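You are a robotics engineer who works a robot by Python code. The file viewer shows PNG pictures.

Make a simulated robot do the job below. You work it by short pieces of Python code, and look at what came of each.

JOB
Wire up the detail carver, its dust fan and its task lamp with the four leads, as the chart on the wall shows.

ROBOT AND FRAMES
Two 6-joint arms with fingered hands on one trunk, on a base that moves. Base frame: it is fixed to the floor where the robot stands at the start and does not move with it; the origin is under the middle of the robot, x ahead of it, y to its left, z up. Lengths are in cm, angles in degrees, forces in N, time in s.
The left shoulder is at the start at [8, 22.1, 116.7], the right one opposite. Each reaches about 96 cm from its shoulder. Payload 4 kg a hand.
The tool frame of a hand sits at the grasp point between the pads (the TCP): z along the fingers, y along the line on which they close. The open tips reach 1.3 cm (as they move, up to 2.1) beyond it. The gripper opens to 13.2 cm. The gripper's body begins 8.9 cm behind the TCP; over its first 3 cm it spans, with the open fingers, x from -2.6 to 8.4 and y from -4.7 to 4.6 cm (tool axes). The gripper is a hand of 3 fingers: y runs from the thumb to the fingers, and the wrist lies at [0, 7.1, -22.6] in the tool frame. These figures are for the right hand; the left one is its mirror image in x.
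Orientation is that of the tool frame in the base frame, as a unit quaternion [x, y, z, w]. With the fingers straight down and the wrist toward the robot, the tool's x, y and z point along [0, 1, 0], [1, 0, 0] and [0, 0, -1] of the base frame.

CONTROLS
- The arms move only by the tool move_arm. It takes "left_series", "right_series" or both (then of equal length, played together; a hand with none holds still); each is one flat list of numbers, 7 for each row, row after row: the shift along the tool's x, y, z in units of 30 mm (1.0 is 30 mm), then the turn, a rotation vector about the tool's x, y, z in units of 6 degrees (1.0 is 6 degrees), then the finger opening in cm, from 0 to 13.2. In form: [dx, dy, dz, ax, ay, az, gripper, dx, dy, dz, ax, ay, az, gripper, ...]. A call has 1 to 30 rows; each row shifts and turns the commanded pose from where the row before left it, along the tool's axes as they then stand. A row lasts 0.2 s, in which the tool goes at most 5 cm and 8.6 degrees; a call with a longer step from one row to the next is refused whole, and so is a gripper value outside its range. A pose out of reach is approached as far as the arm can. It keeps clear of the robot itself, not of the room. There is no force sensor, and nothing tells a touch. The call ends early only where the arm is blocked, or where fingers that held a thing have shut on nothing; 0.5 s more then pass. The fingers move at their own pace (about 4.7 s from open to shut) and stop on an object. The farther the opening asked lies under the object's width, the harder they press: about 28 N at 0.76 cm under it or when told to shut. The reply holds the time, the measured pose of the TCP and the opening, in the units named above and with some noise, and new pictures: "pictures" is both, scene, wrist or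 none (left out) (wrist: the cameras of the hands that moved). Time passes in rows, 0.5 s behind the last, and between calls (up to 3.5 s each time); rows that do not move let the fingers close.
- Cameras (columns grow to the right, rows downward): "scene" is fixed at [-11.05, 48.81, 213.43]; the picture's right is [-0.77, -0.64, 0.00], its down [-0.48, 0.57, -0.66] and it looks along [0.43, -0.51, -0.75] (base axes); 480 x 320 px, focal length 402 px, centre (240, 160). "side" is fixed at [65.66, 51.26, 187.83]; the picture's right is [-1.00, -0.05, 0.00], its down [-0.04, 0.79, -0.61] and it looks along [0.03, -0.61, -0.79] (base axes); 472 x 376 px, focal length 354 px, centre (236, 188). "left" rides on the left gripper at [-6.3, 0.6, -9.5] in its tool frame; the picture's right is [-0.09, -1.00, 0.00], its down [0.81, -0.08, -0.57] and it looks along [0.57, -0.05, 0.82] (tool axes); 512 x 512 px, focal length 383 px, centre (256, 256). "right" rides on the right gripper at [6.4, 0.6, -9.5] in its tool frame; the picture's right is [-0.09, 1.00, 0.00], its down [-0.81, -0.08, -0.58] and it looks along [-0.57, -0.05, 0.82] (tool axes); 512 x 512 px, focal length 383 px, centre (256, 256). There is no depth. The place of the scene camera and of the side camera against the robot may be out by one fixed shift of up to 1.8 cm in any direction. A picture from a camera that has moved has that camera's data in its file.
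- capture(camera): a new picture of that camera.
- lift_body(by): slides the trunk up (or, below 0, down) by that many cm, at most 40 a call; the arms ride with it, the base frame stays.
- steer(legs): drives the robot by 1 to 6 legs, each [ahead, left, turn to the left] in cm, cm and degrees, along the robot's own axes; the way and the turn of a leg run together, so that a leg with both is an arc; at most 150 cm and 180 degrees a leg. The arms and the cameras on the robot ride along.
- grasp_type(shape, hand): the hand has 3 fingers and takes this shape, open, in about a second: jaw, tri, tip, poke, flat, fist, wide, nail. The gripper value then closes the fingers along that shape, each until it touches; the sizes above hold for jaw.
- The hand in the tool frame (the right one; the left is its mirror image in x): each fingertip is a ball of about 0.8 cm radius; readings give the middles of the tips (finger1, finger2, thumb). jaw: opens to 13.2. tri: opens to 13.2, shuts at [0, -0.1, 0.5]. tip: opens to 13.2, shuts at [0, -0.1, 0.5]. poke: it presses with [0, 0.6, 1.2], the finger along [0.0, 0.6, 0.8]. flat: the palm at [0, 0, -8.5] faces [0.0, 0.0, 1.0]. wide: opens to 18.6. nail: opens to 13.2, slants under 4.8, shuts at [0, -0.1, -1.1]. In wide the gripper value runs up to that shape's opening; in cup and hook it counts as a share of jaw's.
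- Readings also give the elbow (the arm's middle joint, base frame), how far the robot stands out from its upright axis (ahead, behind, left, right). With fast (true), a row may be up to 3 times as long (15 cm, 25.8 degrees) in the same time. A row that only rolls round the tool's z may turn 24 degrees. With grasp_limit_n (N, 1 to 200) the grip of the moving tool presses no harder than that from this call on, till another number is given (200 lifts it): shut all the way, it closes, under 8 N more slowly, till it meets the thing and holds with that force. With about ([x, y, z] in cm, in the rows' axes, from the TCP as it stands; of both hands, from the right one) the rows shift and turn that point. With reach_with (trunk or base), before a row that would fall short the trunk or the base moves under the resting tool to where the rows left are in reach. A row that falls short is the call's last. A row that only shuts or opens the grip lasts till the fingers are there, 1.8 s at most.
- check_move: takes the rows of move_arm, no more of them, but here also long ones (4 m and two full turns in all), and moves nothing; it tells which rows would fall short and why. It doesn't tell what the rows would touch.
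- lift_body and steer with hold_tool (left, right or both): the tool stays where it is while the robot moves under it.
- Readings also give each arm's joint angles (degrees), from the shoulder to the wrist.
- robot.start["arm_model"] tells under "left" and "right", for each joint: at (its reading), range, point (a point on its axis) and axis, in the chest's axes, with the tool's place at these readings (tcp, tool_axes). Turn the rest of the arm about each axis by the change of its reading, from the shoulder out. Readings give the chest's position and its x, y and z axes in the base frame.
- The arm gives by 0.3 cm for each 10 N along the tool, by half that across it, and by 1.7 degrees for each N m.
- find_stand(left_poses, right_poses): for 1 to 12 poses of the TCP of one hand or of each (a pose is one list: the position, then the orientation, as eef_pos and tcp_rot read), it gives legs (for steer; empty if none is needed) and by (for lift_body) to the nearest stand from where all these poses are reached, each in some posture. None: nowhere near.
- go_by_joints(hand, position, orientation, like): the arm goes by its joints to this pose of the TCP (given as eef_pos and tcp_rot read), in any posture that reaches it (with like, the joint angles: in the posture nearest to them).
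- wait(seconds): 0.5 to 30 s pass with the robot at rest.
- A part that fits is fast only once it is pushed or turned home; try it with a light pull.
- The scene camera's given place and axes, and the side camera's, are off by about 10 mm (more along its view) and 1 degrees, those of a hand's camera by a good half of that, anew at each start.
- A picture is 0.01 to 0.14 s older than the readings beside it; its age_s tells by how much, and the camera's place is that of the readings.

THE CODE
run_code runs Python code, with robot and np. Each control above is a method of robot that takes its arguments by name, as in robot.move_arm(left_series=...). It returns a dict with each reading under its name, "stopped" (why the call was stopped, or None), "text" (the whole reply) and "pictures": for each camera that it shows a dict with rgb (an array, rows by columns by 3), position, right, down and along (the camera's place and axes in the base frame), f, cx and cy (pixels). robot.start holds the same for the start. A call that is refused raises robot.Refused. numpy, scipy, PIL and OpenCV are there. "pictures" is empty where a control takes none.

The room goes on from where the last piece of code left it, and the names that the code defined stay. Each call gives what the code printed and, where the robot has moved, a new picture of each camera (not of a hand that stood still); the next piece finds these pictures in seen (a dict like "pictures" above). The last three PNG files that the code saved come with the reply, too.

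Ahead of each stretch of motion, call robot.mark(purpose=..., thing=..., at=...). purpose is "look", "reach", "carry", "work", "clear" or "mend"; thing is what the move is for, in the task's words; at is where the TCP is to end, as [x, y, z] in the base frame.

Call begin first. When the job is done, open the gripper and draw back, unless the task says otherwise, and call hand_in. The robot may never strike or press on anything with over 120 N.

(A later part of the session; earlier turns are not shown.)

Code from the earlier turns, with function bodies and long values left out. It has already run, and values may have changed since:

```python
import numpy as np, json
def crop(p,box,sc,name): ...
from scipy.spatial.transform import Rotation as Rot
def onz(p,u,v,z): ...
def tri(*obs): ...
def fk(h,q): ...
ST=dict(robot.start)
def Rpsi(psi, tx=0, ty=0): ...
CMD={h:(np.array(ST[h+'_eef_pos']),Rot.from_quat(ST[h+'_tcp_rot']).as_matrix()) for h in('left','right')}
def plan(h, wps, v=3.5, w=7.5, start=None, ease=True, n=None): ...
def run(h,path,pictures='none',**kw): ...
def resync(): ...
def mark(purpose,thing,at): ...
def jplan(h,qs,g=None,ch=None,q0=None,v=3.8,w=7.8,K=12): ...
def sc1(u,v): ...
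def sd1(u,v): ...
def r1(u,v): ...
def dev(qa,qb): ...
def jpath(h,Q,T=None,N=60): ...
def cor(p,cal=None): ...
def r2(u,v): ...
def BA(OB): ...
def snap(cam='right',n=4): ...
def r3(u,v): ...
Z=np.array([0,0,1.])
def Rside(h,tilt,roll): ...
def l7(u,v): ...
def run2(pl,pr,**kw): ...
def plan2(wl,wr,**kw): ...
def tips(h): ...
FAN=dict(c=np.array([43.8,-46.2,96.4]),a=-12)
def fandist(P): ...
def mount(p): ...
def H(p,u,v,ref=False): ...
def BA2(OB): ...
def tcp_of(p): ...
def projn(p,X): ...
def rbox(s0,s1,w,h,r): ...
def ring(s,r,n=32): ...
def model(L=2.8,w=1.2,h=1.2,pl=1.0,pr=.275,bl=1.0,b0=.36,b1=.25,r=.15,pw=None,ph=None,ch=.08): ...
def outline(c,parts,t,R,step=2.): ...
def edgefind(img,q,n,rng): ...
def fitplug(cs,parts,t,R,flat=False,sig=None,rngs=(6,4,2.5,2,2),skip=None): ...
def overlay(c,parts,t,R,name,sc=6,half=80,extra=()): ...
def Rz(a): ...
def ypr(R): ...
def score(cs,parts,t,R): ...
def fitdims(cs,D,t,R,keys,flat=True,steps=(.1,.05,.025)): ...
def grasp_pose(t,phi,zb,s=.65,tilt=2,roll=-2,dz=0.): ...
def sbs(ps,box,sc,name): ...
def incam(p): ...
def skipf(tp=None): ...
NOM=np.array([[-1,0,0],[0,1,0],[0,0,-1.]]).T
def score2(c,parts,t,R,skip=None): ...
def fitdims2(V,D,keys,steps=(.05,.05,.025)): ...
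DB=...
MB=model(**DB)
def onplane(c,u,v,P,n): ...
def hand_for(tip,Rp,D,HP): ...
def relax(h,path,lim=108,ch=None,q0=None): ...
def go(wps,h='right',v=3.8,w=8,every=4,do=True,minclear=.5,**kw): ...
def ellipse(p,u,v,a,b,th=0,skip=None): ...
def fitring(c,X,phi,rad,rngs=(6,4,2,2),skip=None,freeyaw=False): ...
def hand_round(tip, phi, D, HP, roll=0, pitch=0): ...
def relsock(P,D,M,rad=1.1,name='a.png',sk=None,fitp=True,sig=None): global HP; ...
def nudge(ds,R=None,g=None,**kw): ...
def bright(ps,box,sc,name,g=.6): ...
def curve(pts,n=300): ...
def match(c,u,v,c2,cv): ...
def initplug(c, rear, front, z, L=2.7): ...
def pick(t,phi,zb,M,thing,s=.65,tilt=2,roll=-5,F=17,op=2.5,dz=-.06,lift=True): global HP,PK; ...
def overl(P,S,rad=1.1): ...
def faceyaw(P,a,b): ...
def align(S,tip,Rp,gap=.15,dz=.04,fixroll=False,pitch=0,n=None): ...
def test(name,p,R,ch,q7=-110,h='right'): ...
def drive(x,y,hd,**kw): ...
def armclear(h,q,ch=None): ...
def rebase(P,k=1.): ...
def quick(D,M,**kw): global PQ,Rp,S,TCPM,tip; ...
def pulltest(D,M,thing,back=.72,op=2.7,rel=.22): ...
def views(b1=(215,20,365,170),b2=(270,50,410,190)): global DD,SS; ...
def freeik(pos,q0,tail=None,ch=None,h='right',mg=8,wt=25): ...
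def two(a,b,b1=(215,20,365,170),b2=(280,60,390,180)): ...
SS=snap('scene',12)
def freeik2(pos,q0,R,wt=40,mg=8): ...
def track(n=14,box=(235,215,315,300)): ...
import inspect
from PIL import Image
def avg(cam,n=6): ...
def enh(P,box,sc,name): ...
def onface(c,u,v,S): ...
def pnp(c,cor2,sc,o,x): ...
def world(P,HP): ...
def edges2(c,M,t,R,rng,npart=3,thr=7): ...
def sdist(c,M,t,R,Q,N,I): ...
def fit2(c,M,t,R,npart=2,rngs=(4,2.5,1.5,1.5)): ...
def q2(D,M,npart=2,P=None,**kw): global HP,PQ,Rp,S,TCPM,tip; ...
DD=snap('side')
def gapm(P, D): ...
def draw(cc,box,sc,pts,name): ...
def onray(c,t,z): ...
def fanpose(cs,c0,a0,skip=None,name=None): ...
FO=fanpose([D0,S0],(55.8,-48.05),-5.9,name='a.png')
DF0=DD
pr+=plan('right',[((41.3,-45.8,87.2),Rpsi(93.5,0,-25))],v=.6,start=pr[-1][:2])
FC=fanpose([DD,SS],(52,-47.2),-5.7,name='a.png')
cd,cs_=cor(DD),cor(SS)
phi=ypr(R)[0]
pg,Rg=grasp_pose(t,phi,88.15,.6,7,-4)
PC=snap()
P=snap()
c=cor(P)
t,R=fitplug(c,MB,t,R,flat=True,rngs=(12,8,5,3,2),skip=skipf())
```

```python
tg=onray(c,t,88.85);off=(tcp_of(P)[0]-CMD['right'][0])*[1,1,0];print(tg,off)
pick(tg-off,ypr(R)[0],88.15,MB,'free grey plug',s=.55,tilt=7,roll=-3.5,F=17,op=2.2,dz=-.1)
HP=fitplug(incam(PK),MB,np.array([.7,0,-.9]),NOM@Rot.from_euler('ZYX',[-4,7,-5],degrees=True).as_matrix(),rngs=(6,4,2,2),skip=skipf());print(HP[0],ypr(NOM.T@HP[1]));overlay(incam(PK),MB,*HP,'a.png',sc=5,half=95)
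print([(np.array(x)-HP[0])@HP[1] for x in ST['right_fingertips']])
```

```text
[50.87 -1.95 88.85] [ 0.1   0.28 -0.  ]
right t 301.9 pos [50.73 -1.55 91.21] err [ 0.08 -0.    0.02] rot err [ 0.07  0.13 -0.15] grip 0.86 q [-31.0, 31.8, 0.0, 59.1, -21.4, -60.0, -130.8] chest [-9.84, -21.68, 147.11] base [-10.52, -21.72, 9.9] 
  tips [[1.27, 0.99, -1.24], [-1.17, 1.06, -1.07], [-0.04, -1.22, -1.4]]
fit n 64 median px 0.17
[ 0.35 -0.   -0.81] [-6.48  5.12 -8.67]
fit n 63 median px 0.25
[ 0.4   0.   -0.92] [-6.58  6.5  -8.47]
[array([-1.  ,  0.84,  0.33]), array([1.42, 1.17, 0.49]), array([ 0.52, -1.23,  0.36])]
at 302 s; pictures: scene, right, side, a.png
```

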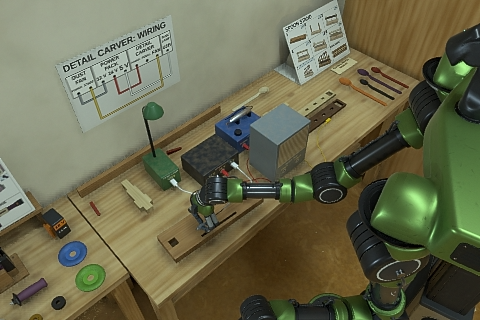

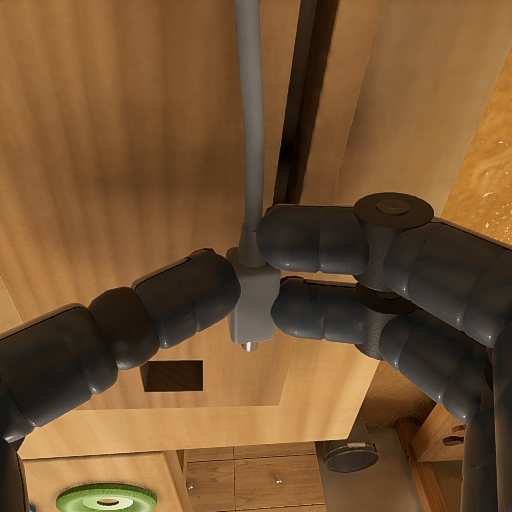

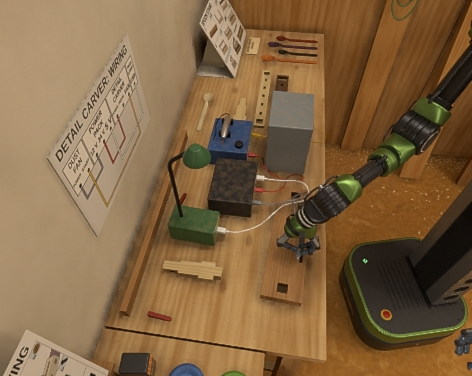

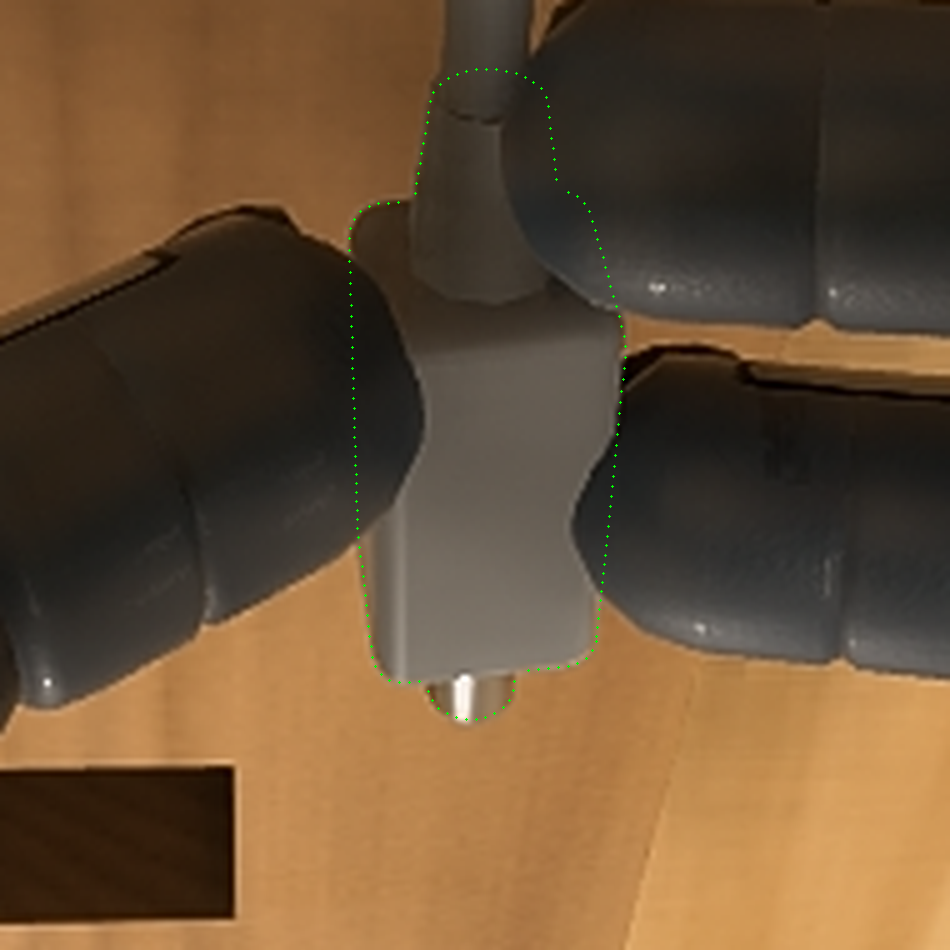

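```python
PH=-5.7;fn=Rz(PH)[:,0];SK=np.array([52,-47.2,89.27])-7.5*fn+4*Rz(PH)[:,1];print(SK)
pp,Rr=hand_round(SK-fn*1.6,PH,DB,HP,-3);mark('carry','grey lead to FAN POWER',pp)
go([((49.5,0,100),Rpsi(178,-3,-18)),((47,1.5,111),Rpsi(172,-3,-32))],v=3.2)
views((200,130,380,320),(150,130,330,290))
```

```text
[ 44.93 -42.47  89.27]
0 [50.5 -1.3 92.6] [ -31.   31.    0.   62.  -20.  -61. -131.] e 0.0 m 41 elb [ 19. -27. 117.] wr [ 45.  -5. 115.]
4 [ 48.7   0.6 104. ] [ -30.   26.    0.   86.  -13.  -72. -127.] e 0.0 m 43 elb [ 17. -29. 115.] wr [ 42.  -8. 125.]
7 [ 47.    1.5 111. ] [ -31.   25.    0.   99.  -11.  -78. -121.] e 0.0 m 37 elb [ 16. -30. 115.] wr [ 39. -10. 130.]
rows 8 margin 37.2 arm-fan 19.7 every row is in reach
right t 304.1 pos [ 47.05   1.54 110.87] err [ 0.05  0.04 -0.13] rot err [-0.19  0.04  0.1 ] grip 0.86 q [-30.9, 24.7, 0.0, 98.7, -11.3, -77.8, -120.7] chest [-9.85, -21.7, 147.11] base [-10.52, -21.72, 9.9] 
  tips [[1.27, 0.99, -1.24], [-1.17, 1.06, -1.07], [-0.04, -1.22, -1.4]]
at 304 s; pictures: scene, right, side, b.png, c.png
```

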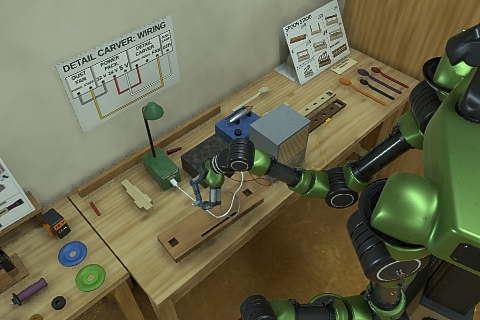

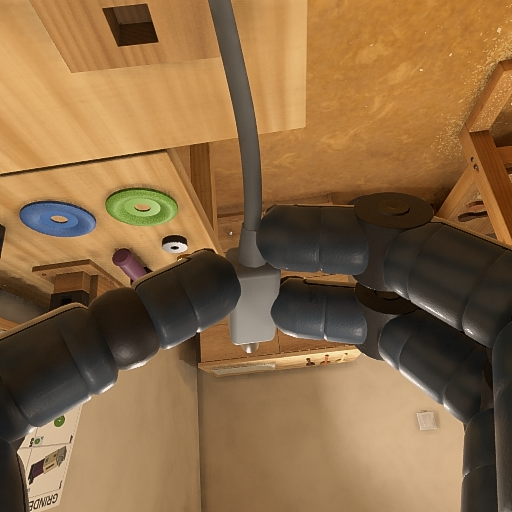

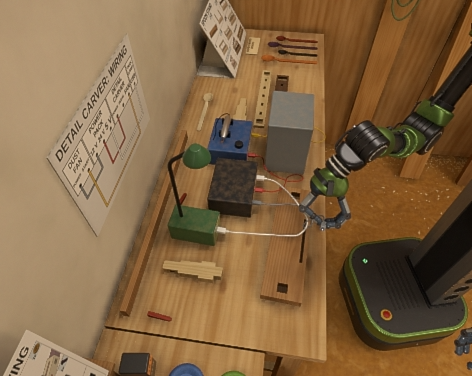

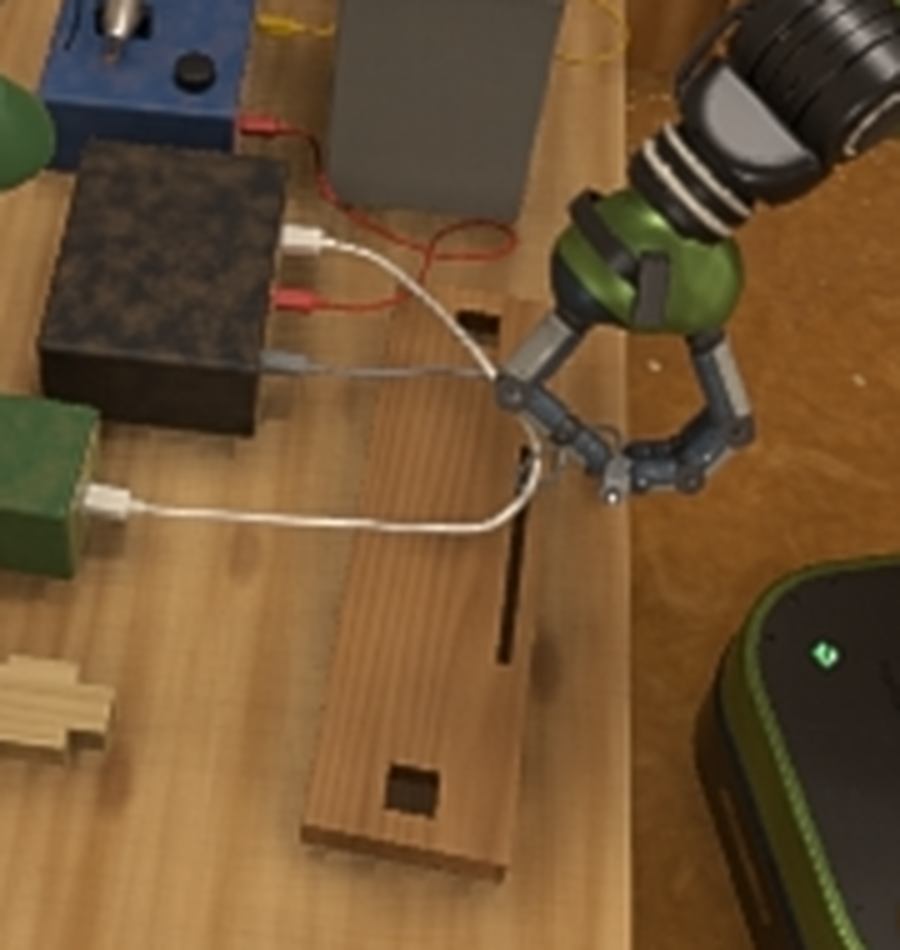

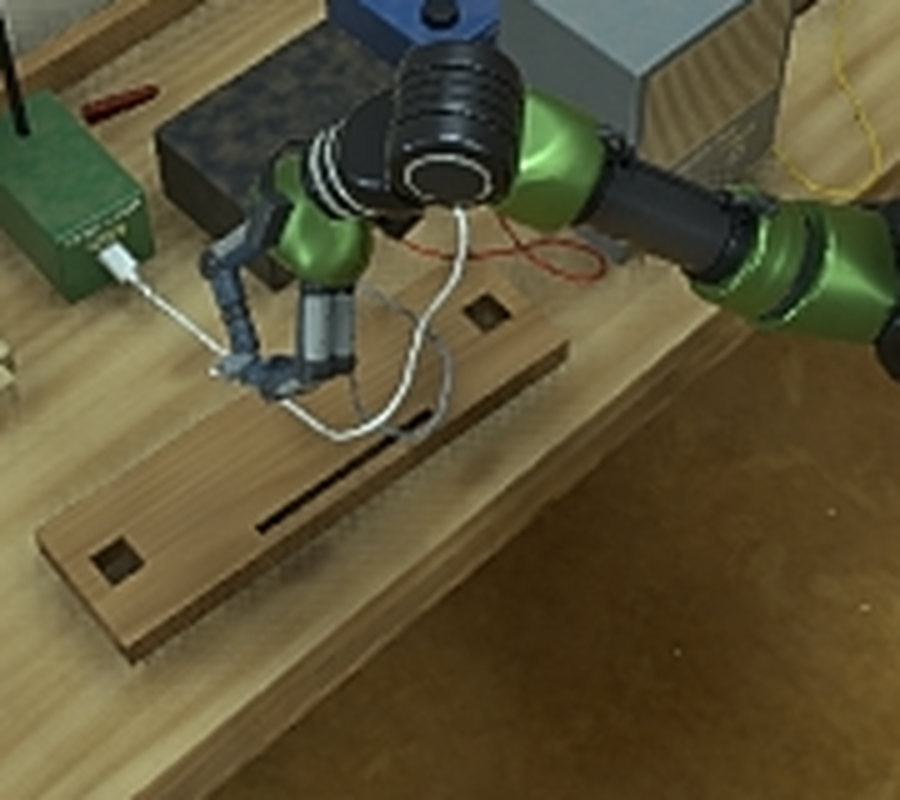

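```python
DD=snap('side',10);SS=snap('scene',10)
crop(DD,(275,185,335,245),16,'b.png');crop(SS,(200,175,255,230),17,'c.png')
cd,cs_=cor(DD),cor(SS)
def curve3(ps,pd):
    from scipy.interpolate import splprep,splev
    f=lambda p:np.array(splev(np.linspace(0,1,120),splprep(np.array(p).T,s=0,k=2)[0])).T
    D_=f(pd);out=[]
    for u in ps:
        r=[tri((cs_,*u),(cd,*v)) for v in D_];e=np.array([x[1][0] for x in r]);I=[i for i in range(1,119) if e[i]<=e[i-1] and e[i]<=e[i+1] and e[i]<.3];print(np.round(u),[r[i][0].round(1) for i in I])
sS=lambda L:[(150+x/5,130+y/5) for x,y in L];sD=lambda L:[(200+x/5,130+y/5) for x,y in L]
curve3(sS([(200,335),(290,408),(340,437),(385,415),(410,365),(425,320),(460,265),(463,215)]),sD([(140,510),(300,521),(420,528),(480,527),(520,500),(540,455),(525,420),(495,375),(440,310),(380,260),(330,243)]))
```

```text
[190. 197.] [array([64.8, -8.4, 88.9]), array([ 51.1,   1.9, 111.4])]
[208. 212.] [array([54.5, -7.7, 89.6]), array([50.6, -4.4, 96.9])]
[218. 217.] [array([ 52.2, -10.5,  84.8]), array([50.1, -8.5, 89.2])]
[227. 213.] [array([ 66.7, -30.2,  52.2]), array([ 47.3, -10.5,  92.3])]
[232. 203.] [array([ 48.4, -14.5,  93.4])]
[235. 194.] [array([ 50.2, -18.3,  93.3])]
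[242. 183.] [array([ 53.4, -26. ,  90. ])]
[243. 173.] [array([ 57.5, -31.1,  88.5])]
at 304 s; pictures: b.png, c.png
```

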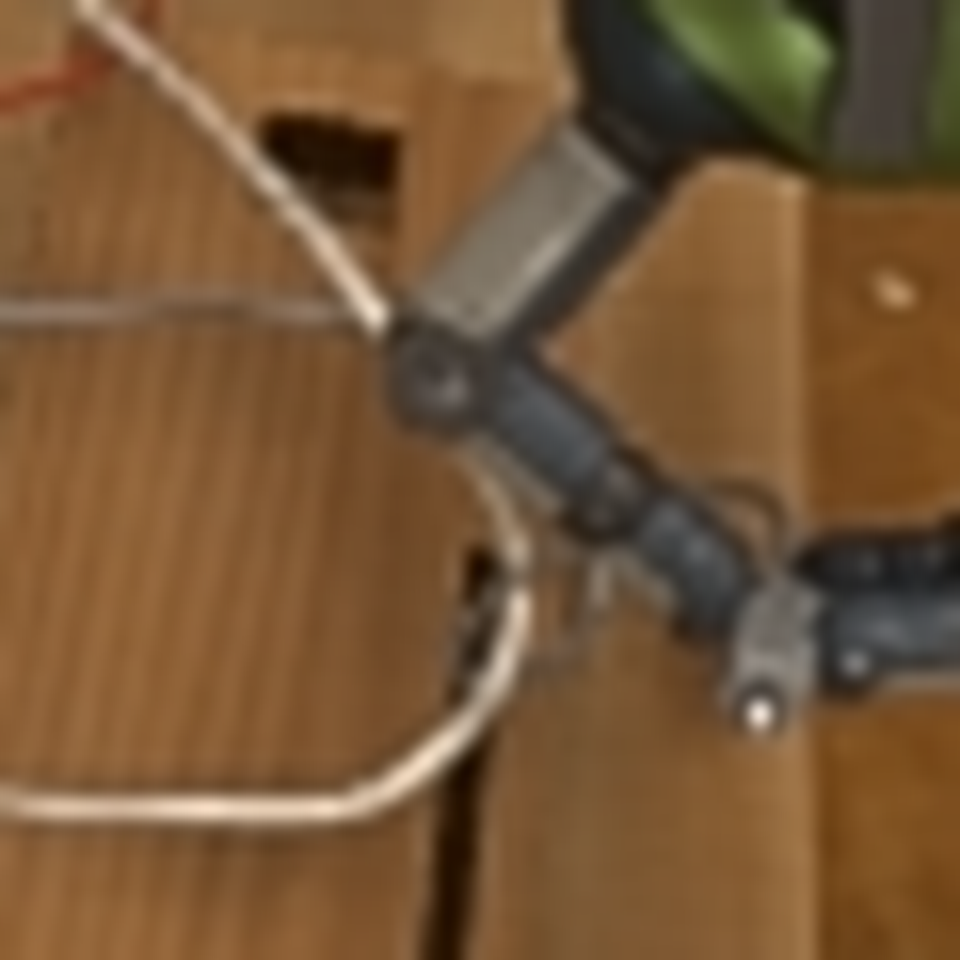

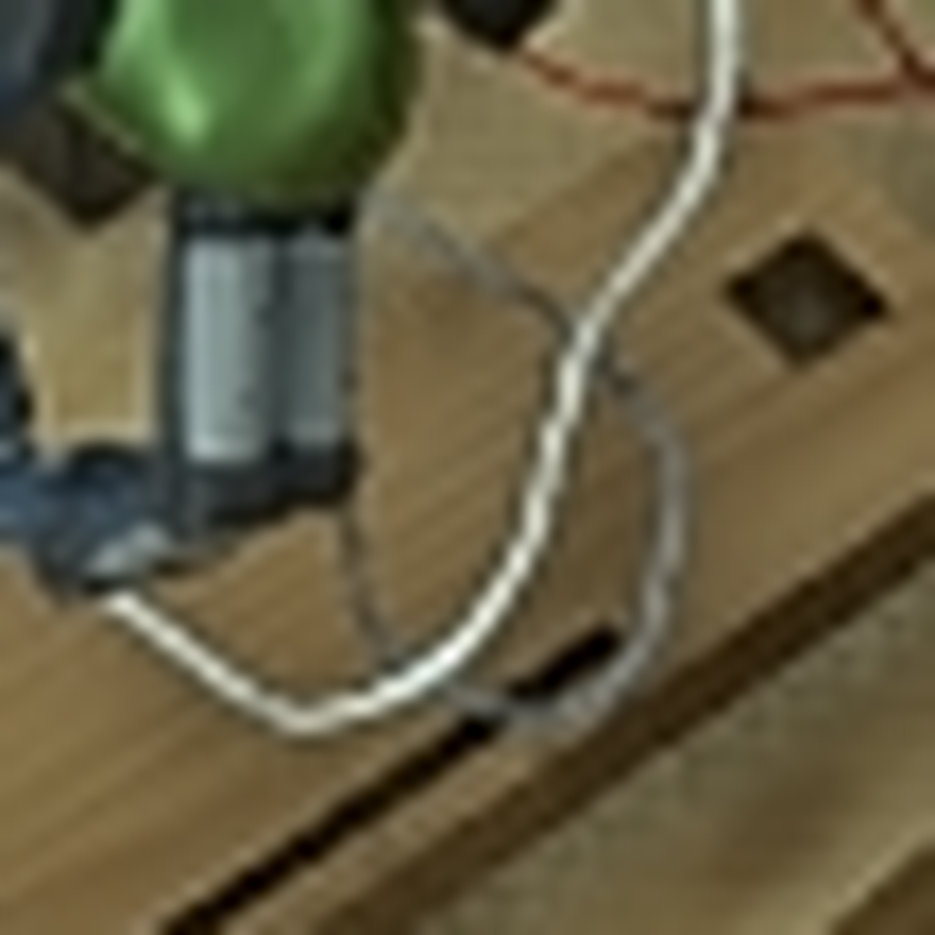

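```python
go([((52,-2,121),Rpsi(155,-3,-46)),((55,-8,128.5),Rpsi(135,-3,-58))],v=3.2)
views((200,130,380,320),(150,130,330,290))
```

```text
0 [ 47.8   1.2 112.4] [ -30.   25.    0.  100.  -12.  -78. -119.] e 0.0 m 37 elb [ 16. -30. 115.] wr [ 39. -10. 131.]
4 [ 52.8  -3.  122.8] [ -26.   27.    0.  110.  -19.  -82. -102.] e 0.0 m 33 elb [ 18. -30. 115.] wr [ 39. -15. 138.]
7 [ 55.   -8.  128.5] [-25.  27.   0. 117. -30. -85. -90.] e 0.0 m 30 elb [ 18. -30. 115.] wr [ 37. -17. 141.]
rows 8 margin 29.6 arm-fan 20.5 every row is in reach
right t 306.3 pos [ 55.1   -8.07 128.33] err [ 0.1  -0.07 -0.17] rot err [ 0.04 -0.13 -0.11] grip 0.86 q [-25.6, 26.2, 0.0, 118.0, -30.8, -85.3, -90.0] chest [-9.86, -21.72, 147.11] base [-10.52, -21.72, 9.9] 
  tips [[1.27, 0.99, -1.24], [-1.17, 1.06, -1.07], [-0.04, -1.22, -1.4]]
at 307 s; pictures: scene, right, side, b.png, c.png
```

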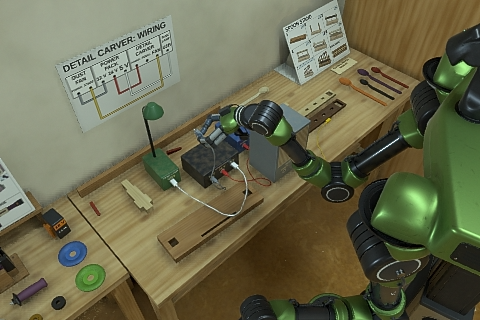

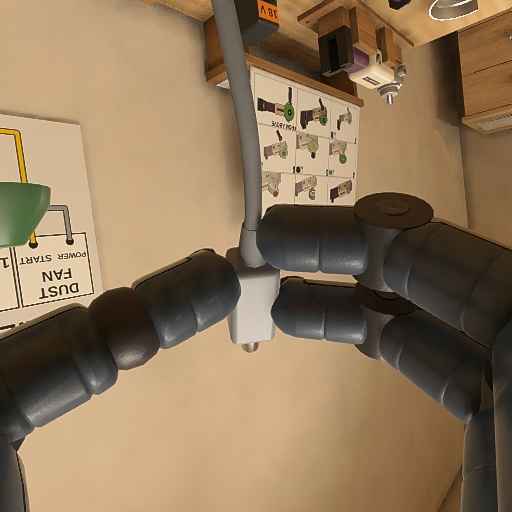

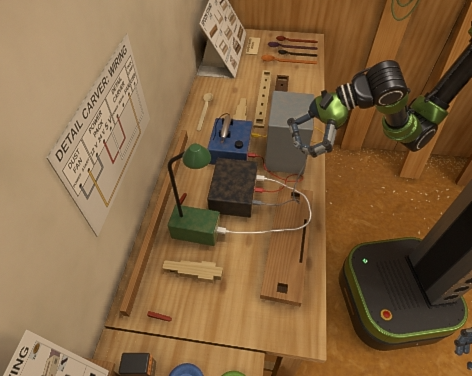

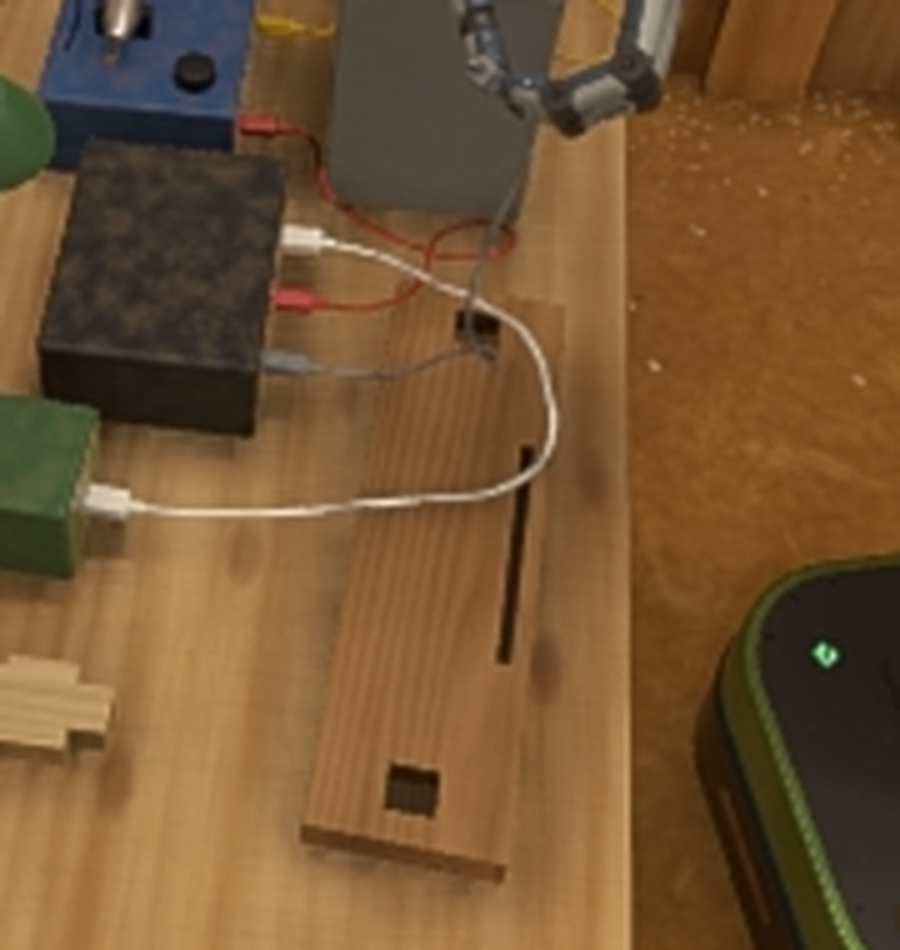

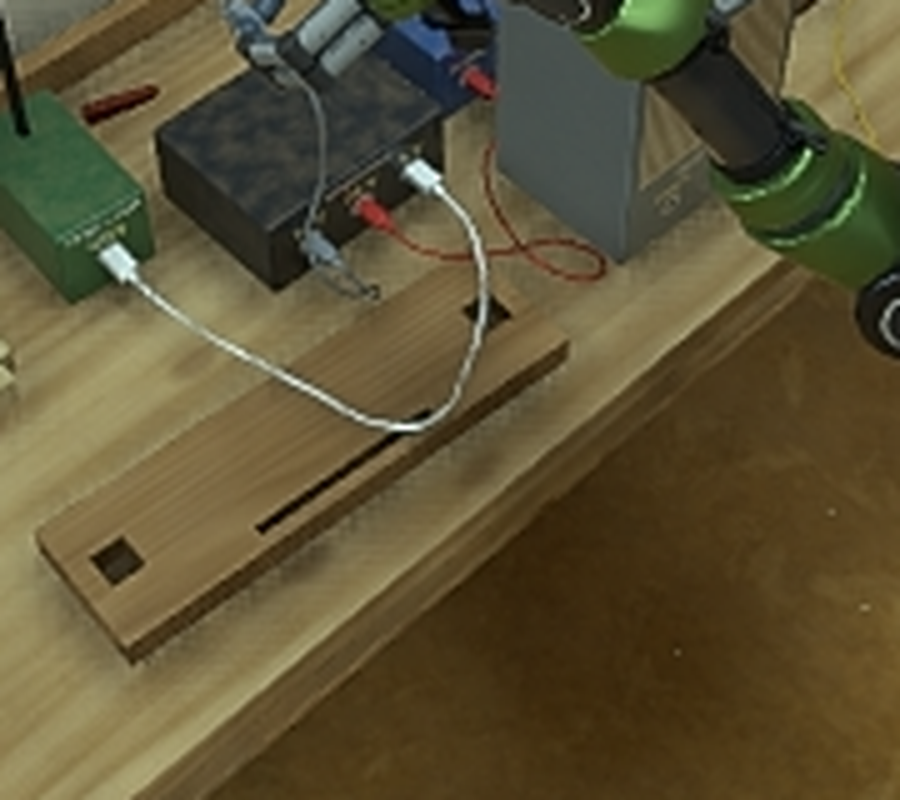

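```python
P=snap();HP=fitplug(incam(P),MB,*HP,rngs=(6,4,2,2),skip=skipf());print(HP[0],ypr(NOM.T@HP[1]))
pp,Rr=hand_round(SK-fn*1.6,PH,DB,HP,-3)
go([((46,-17,117),Rpsi(112,-3,-42)),((38,-30,102),Rpsi(100,-3,-23)),(pp+[-1.8,2,3.5],Rr),(pp,Rr)],v=3.5)
P=snap();S,tip,Rp=relsock(P,DB,MB,sig=[.2,.2,.2,4,4,4])
views((220,80,400,260),(180,100,360,260))
```

```text
fit n 65 median px 0.23
[ 0.26 -0.03 -0.65] [ -6.51   3.14 -10.44]
0 [ 54.   -8.8 127.4] [-26.  25.   0. 119. -33. -88. -89.] e 0.0 m 27 elb [ 17. -31. 115.] wr [ 36. -17. 140.]
4 [ 46.9 -15.9 118.4] [ -31.   14.    0.  125.  -49. -103.  -83.] e 0.0 m 12 elb [ 11. -34. 112.] wr [ 30. -17. 135.]
8 [ 40.6 -23.5 109.3] [ -29.    0.    0.  129.  -49. -108.  -79.] e 0.0 m 7 elb [  5. -40. 110.] wr [ 27. -21. 128.]
12 [ 38.  -32.4  99.7] [ -18.   -7.    0.  123.  -45. -108.  -81.] e 0.0 m 7 elb [  1. -42. 109.] wr [ 30. -27. 121.]
16 [ 39.1 -41.3  89.9] [  -4.   -1.    0.  102.  -44. -104.  -86.] e 0.0 m 11 elb [  5. -41. 110.] wr [ 38. -33. 112.]
17 [ 40.  -42.   88.6] [  -3.   -0.    0.   98.  -44. -102.  -85.] e 0.0 m 13 elb [  5. -41. 110.] wr [ 39. -34. 111.]
rows 18 margin 6.9 arm-fan 2.0 every row is in reach
right t 315.3 pos [ 39.92 -42.05  88.5 ] err [-0.08 -0.09 -0.13] rot err [-0.12  0.04 -0.21] grip 0.86 q [-2.8, -0.4, 0.0, 98.4, -44.0, -102.1, -84.8] chest [-9.82, -21.84, 147.21] base [-10.52, -21.72, 9.9] 
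  tips [[1.27, 0.99, -1.24], [-1.17, 1.06, -1.07], [-0.04, -1.22, -1.4]]
fit n 65 median px 0.17
ring [ 44.94 -42.53  89.26  -5.7 ] n 83 med 0.09
in hand [ 0.33 -0.01 -0.78] [ -6.74   4.02 -10.06] tip [-3.29 -0.44 -0.53]
tip rel socket [-1.65 -0.09 -0.09] ypr [ -0.5    0.8  -13.17] tcp-cmd [ 0.04 -0.13 -0.16]
at 315 s; pictures: scene, right, side, a.png, b.png, c.png
```

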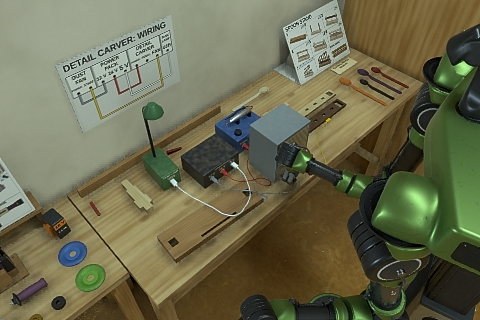

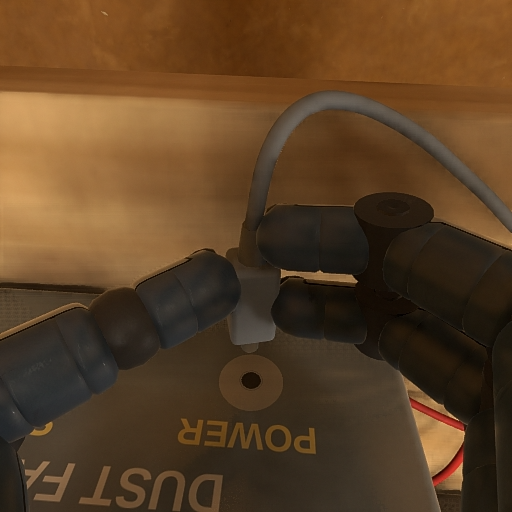

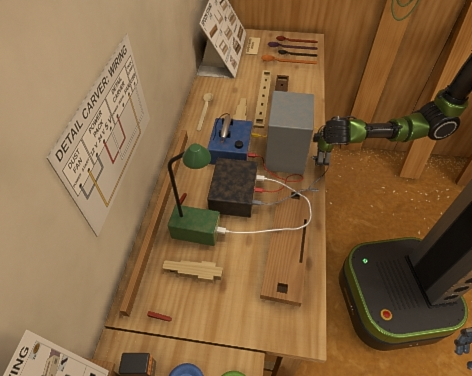

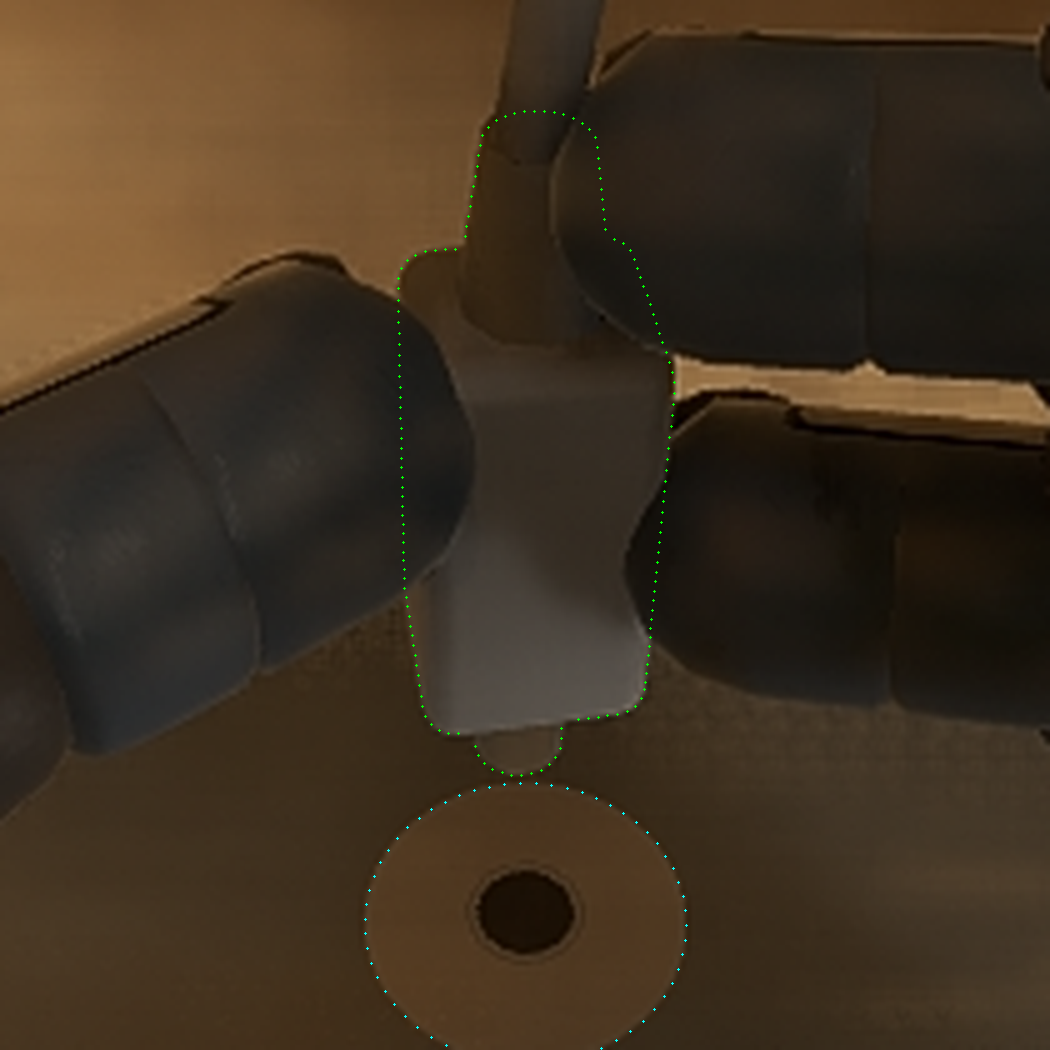

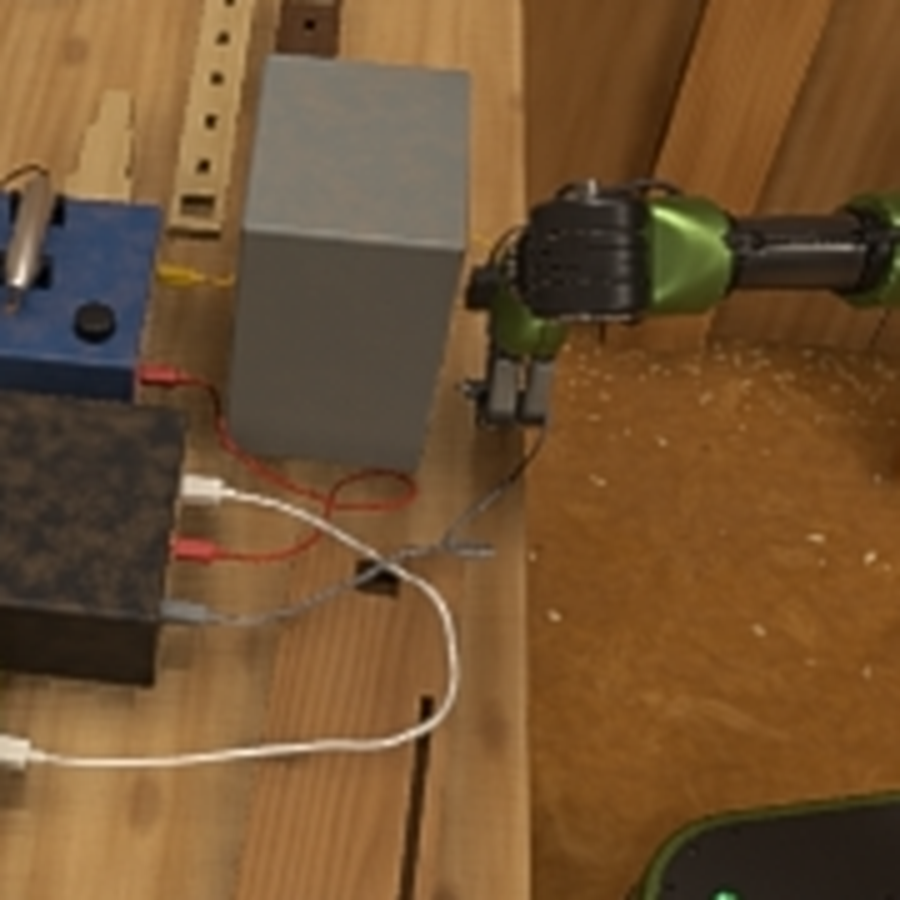

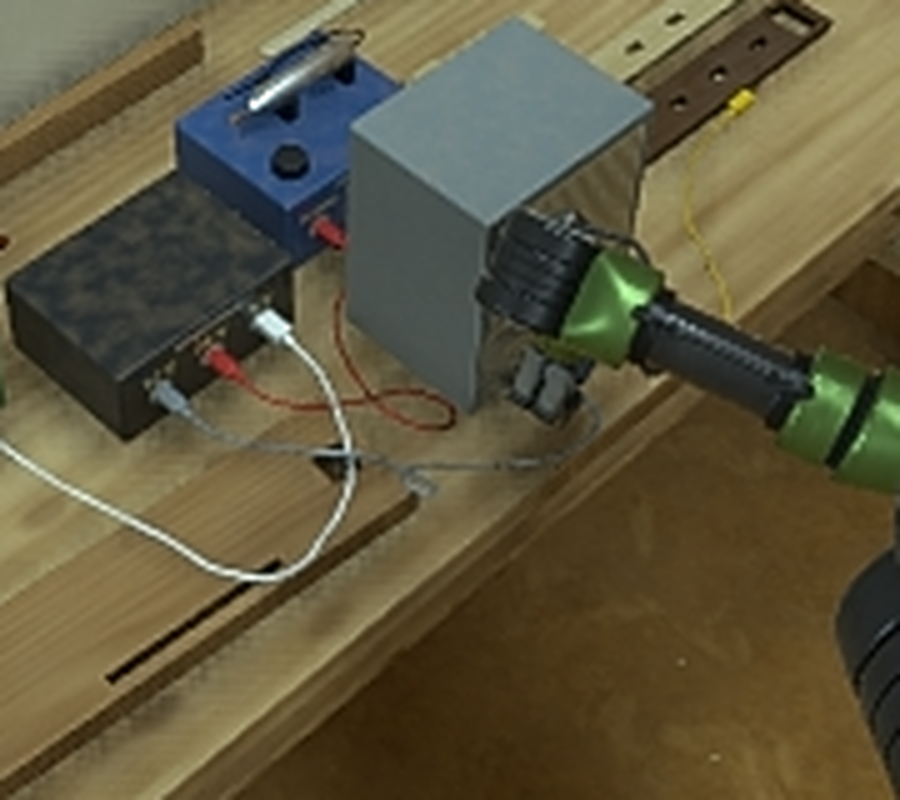

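```python
SK=S.copy();P=snap(n=8);S,tip,Rp=relsock(P,DB,MB,sig=[.2,.2,.2,4,4,4]);TCPM=tcp_of(P)[0]
print(faceyaw(P,(178,418),(316,427)));fitring(cor(P),S,PH,1.1,freeyaw=True,skip=lambda q:q[1]<356)
align(S,tip,Rp,gap=.1,dz=-.1,pitch=-1.5)
d=quick(DB,MB);print(armclear('right',np.array(ST['right_joint angles'])));views((270,90,360,180),(250,120,330,200))
```

```text
fit n 64 median px 0.17
ring [ 44.94 -42.53  89.26  -5.7 ] n 83 med 0.09
in hand [ 0.34 -0.01 -0.81] [ -6.75   4.28 -10.05] tip [-3.27 -0.44 -0.54]
tip rel socket [-1.67 -0.09 -0.08] ypr [ -0.53   1.05 -13.16] tcp-cmd [ 0.04 -0.13 -0.16]
-5.289455108663731
ring [ 44.95 -42.53  89.26  -6.06] n 80 med 0.06
right t 316.3 pos [ 41.61 -42.27  88.35] err [ 0.   -0.21 -0.11] rot err [-0.19 -0.05 -0.21] grip 0.86 q [-2.6, 0.5, 0.0, 96.9, -44.5, -99.4, -83.2] chest [-9.81, -21.84, 147.21] base [-10.52, -21.72, 9.9] 
  tips [[1.27, 0.99, -1.24], [-1.17, 1.06, -1.07], [-0.04, -1.22, -1.4]]
fit n 62 median px 0.19
ring [ 44.95 -42.46  89.17  -5.7 ] n 9 med 0.03
in hand [ 0.34 -0.01 -0.8 ] [ -6.7    4.19 -10.26] tip [-3.27 -0.43 -0.53]
tip rel socket [-0.05  0.03 -0.1 ] ypr [  0.06  -1.61 -13.48] tcp-cmd [ 0.08 -0.04 -0.25]
1.3145700448883484
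at 316 s; pictures: scene, right, side, a.png, b.png, c.png
```

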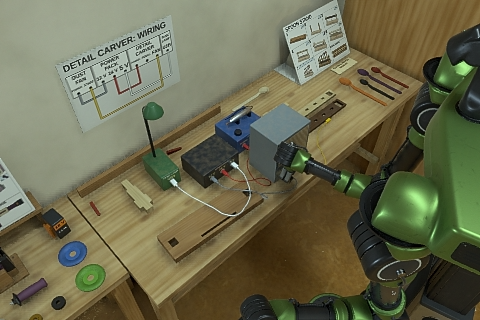

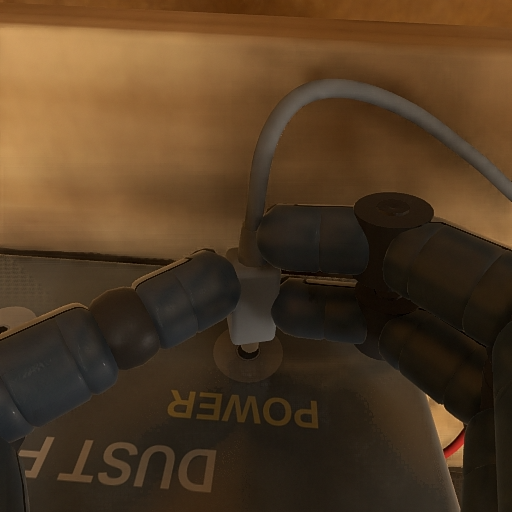

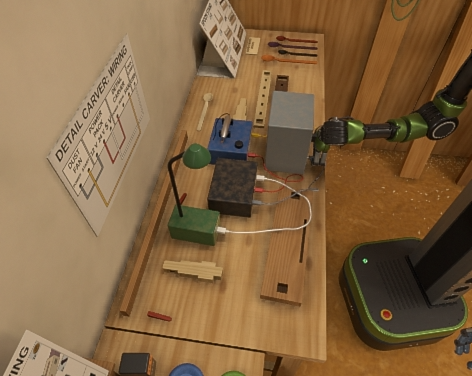

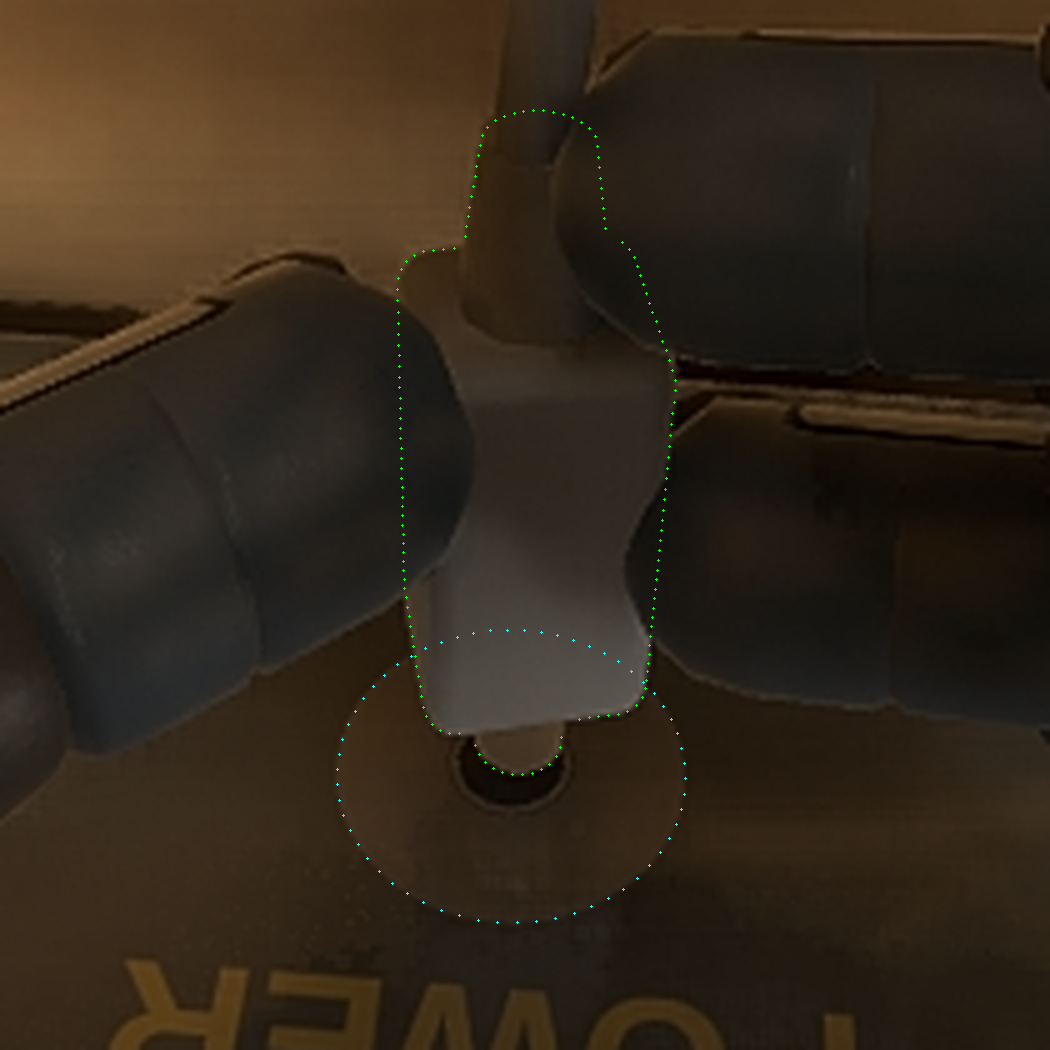

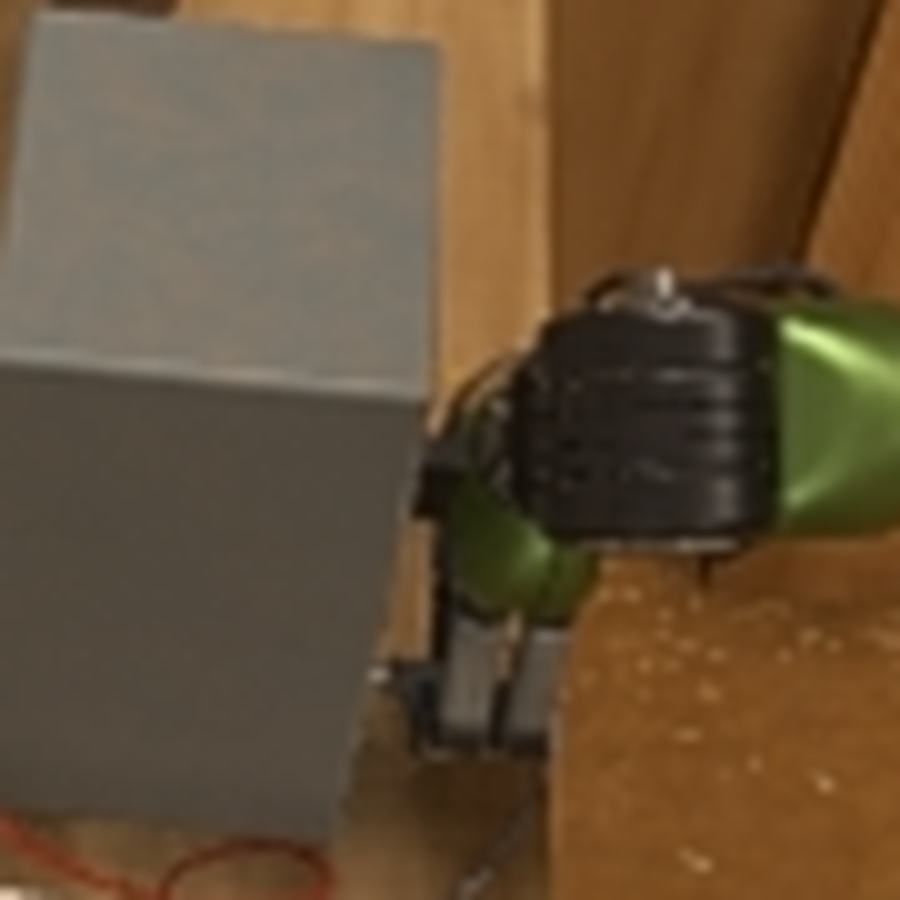

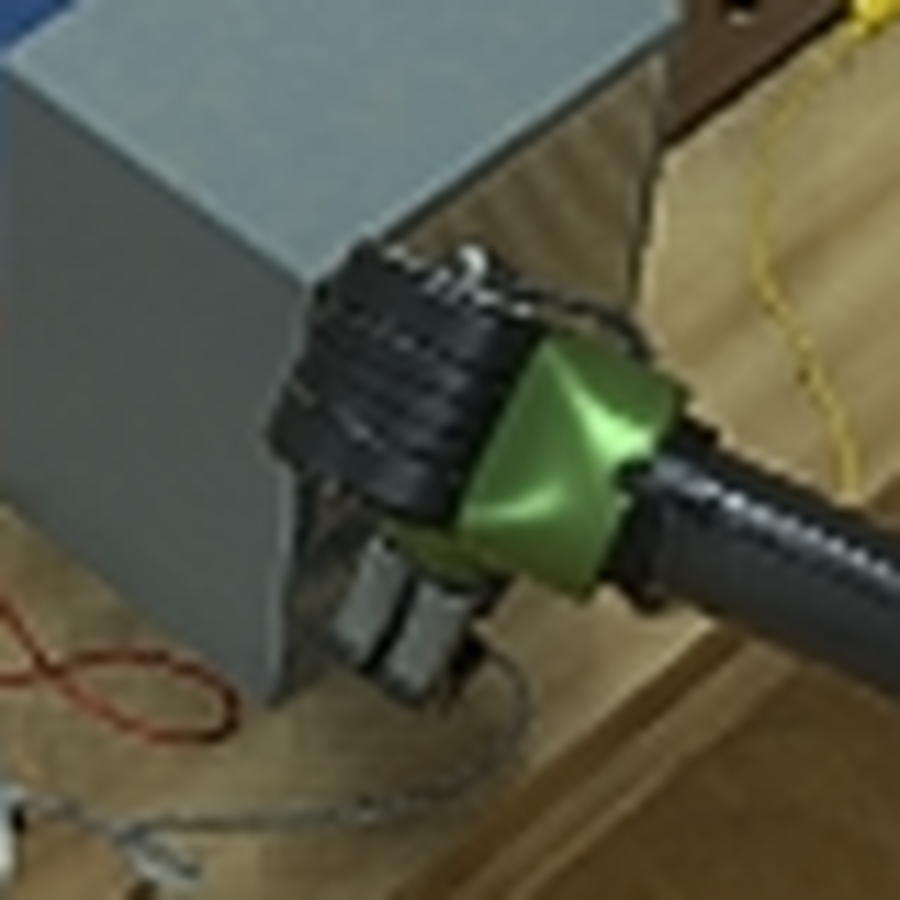

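```python
exec(inspect.getsource(fitring).replace('g>20','g>7'))
d=quick(DB,MB);Pa=PQ;DF2=DD
mark('work','grey plug into FAN POWER',CMD['right'][0]+Rz(PH)[:,0]*1.2)
e=(-d[1]-.01,-d[2]-.1);nudge([(.08,*e),(.4,*e),(.75,*e)]);print(quick(DB,MB[:2]),gapm(PQ,DB))
bright([Pa,PQ],(200,295,300,395),6,'b.png');DD=snap('side');sbs([DF2,DD],(265,85,345,180),7,'c.png')
```

```text
fit n 62 median px 0.2
ring [ 44.93 -42.46  89.19  -5.7 ] n 63 med 0.06
in hand [ 0.34 -0.01 -0.8 ] [ -6.7    4.15 -10.26] tip [-3.28 -0.43 -0.53]
tip rel socket [-0.02  0.03 -0.11] ypr [  0.06  -1.66 -13.48] tcp-cmd [ 0.08 -0.04 -0.25]
right t 317.4 pos [ 42.18 -42.12  88.39] err [-0.17  0.06 -0.08] rot err [-0.19 -0.05 -0.21] grip 0.86 q [-2.4, 1.5, 0.0, 95.8, -44.5, -99.2, -83.4] chest [-10.04, -21.86, 147.08] base [-10.52, -21.72, 9.9] 
  tips [[1.27, 0.99, -1.24], [-1.17, 1.06, -1.07], [-0.04, -1.22, -1.4]]
fit n 60 median px 0.16
ring [ 44.96 -42.5   89.33  -5.7 ] n 56 med 0.12
in hand [ 0.37 -0.01 -0.76] [ -7.58   3.91 -12.08] tip [-3.24 -0.49 -0.51]
tip rel socket [ 0.48 -0.02 -0.1 ] ypr [ -0.9   -1.85 -15.16] tcp-cmd [-0.1  -0.02 -0.09]
[ 0.48 -0.02 -0.1 ] 0.636
at 317 s; pictures: scene, right, side, a.png, b.png, c.png
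```

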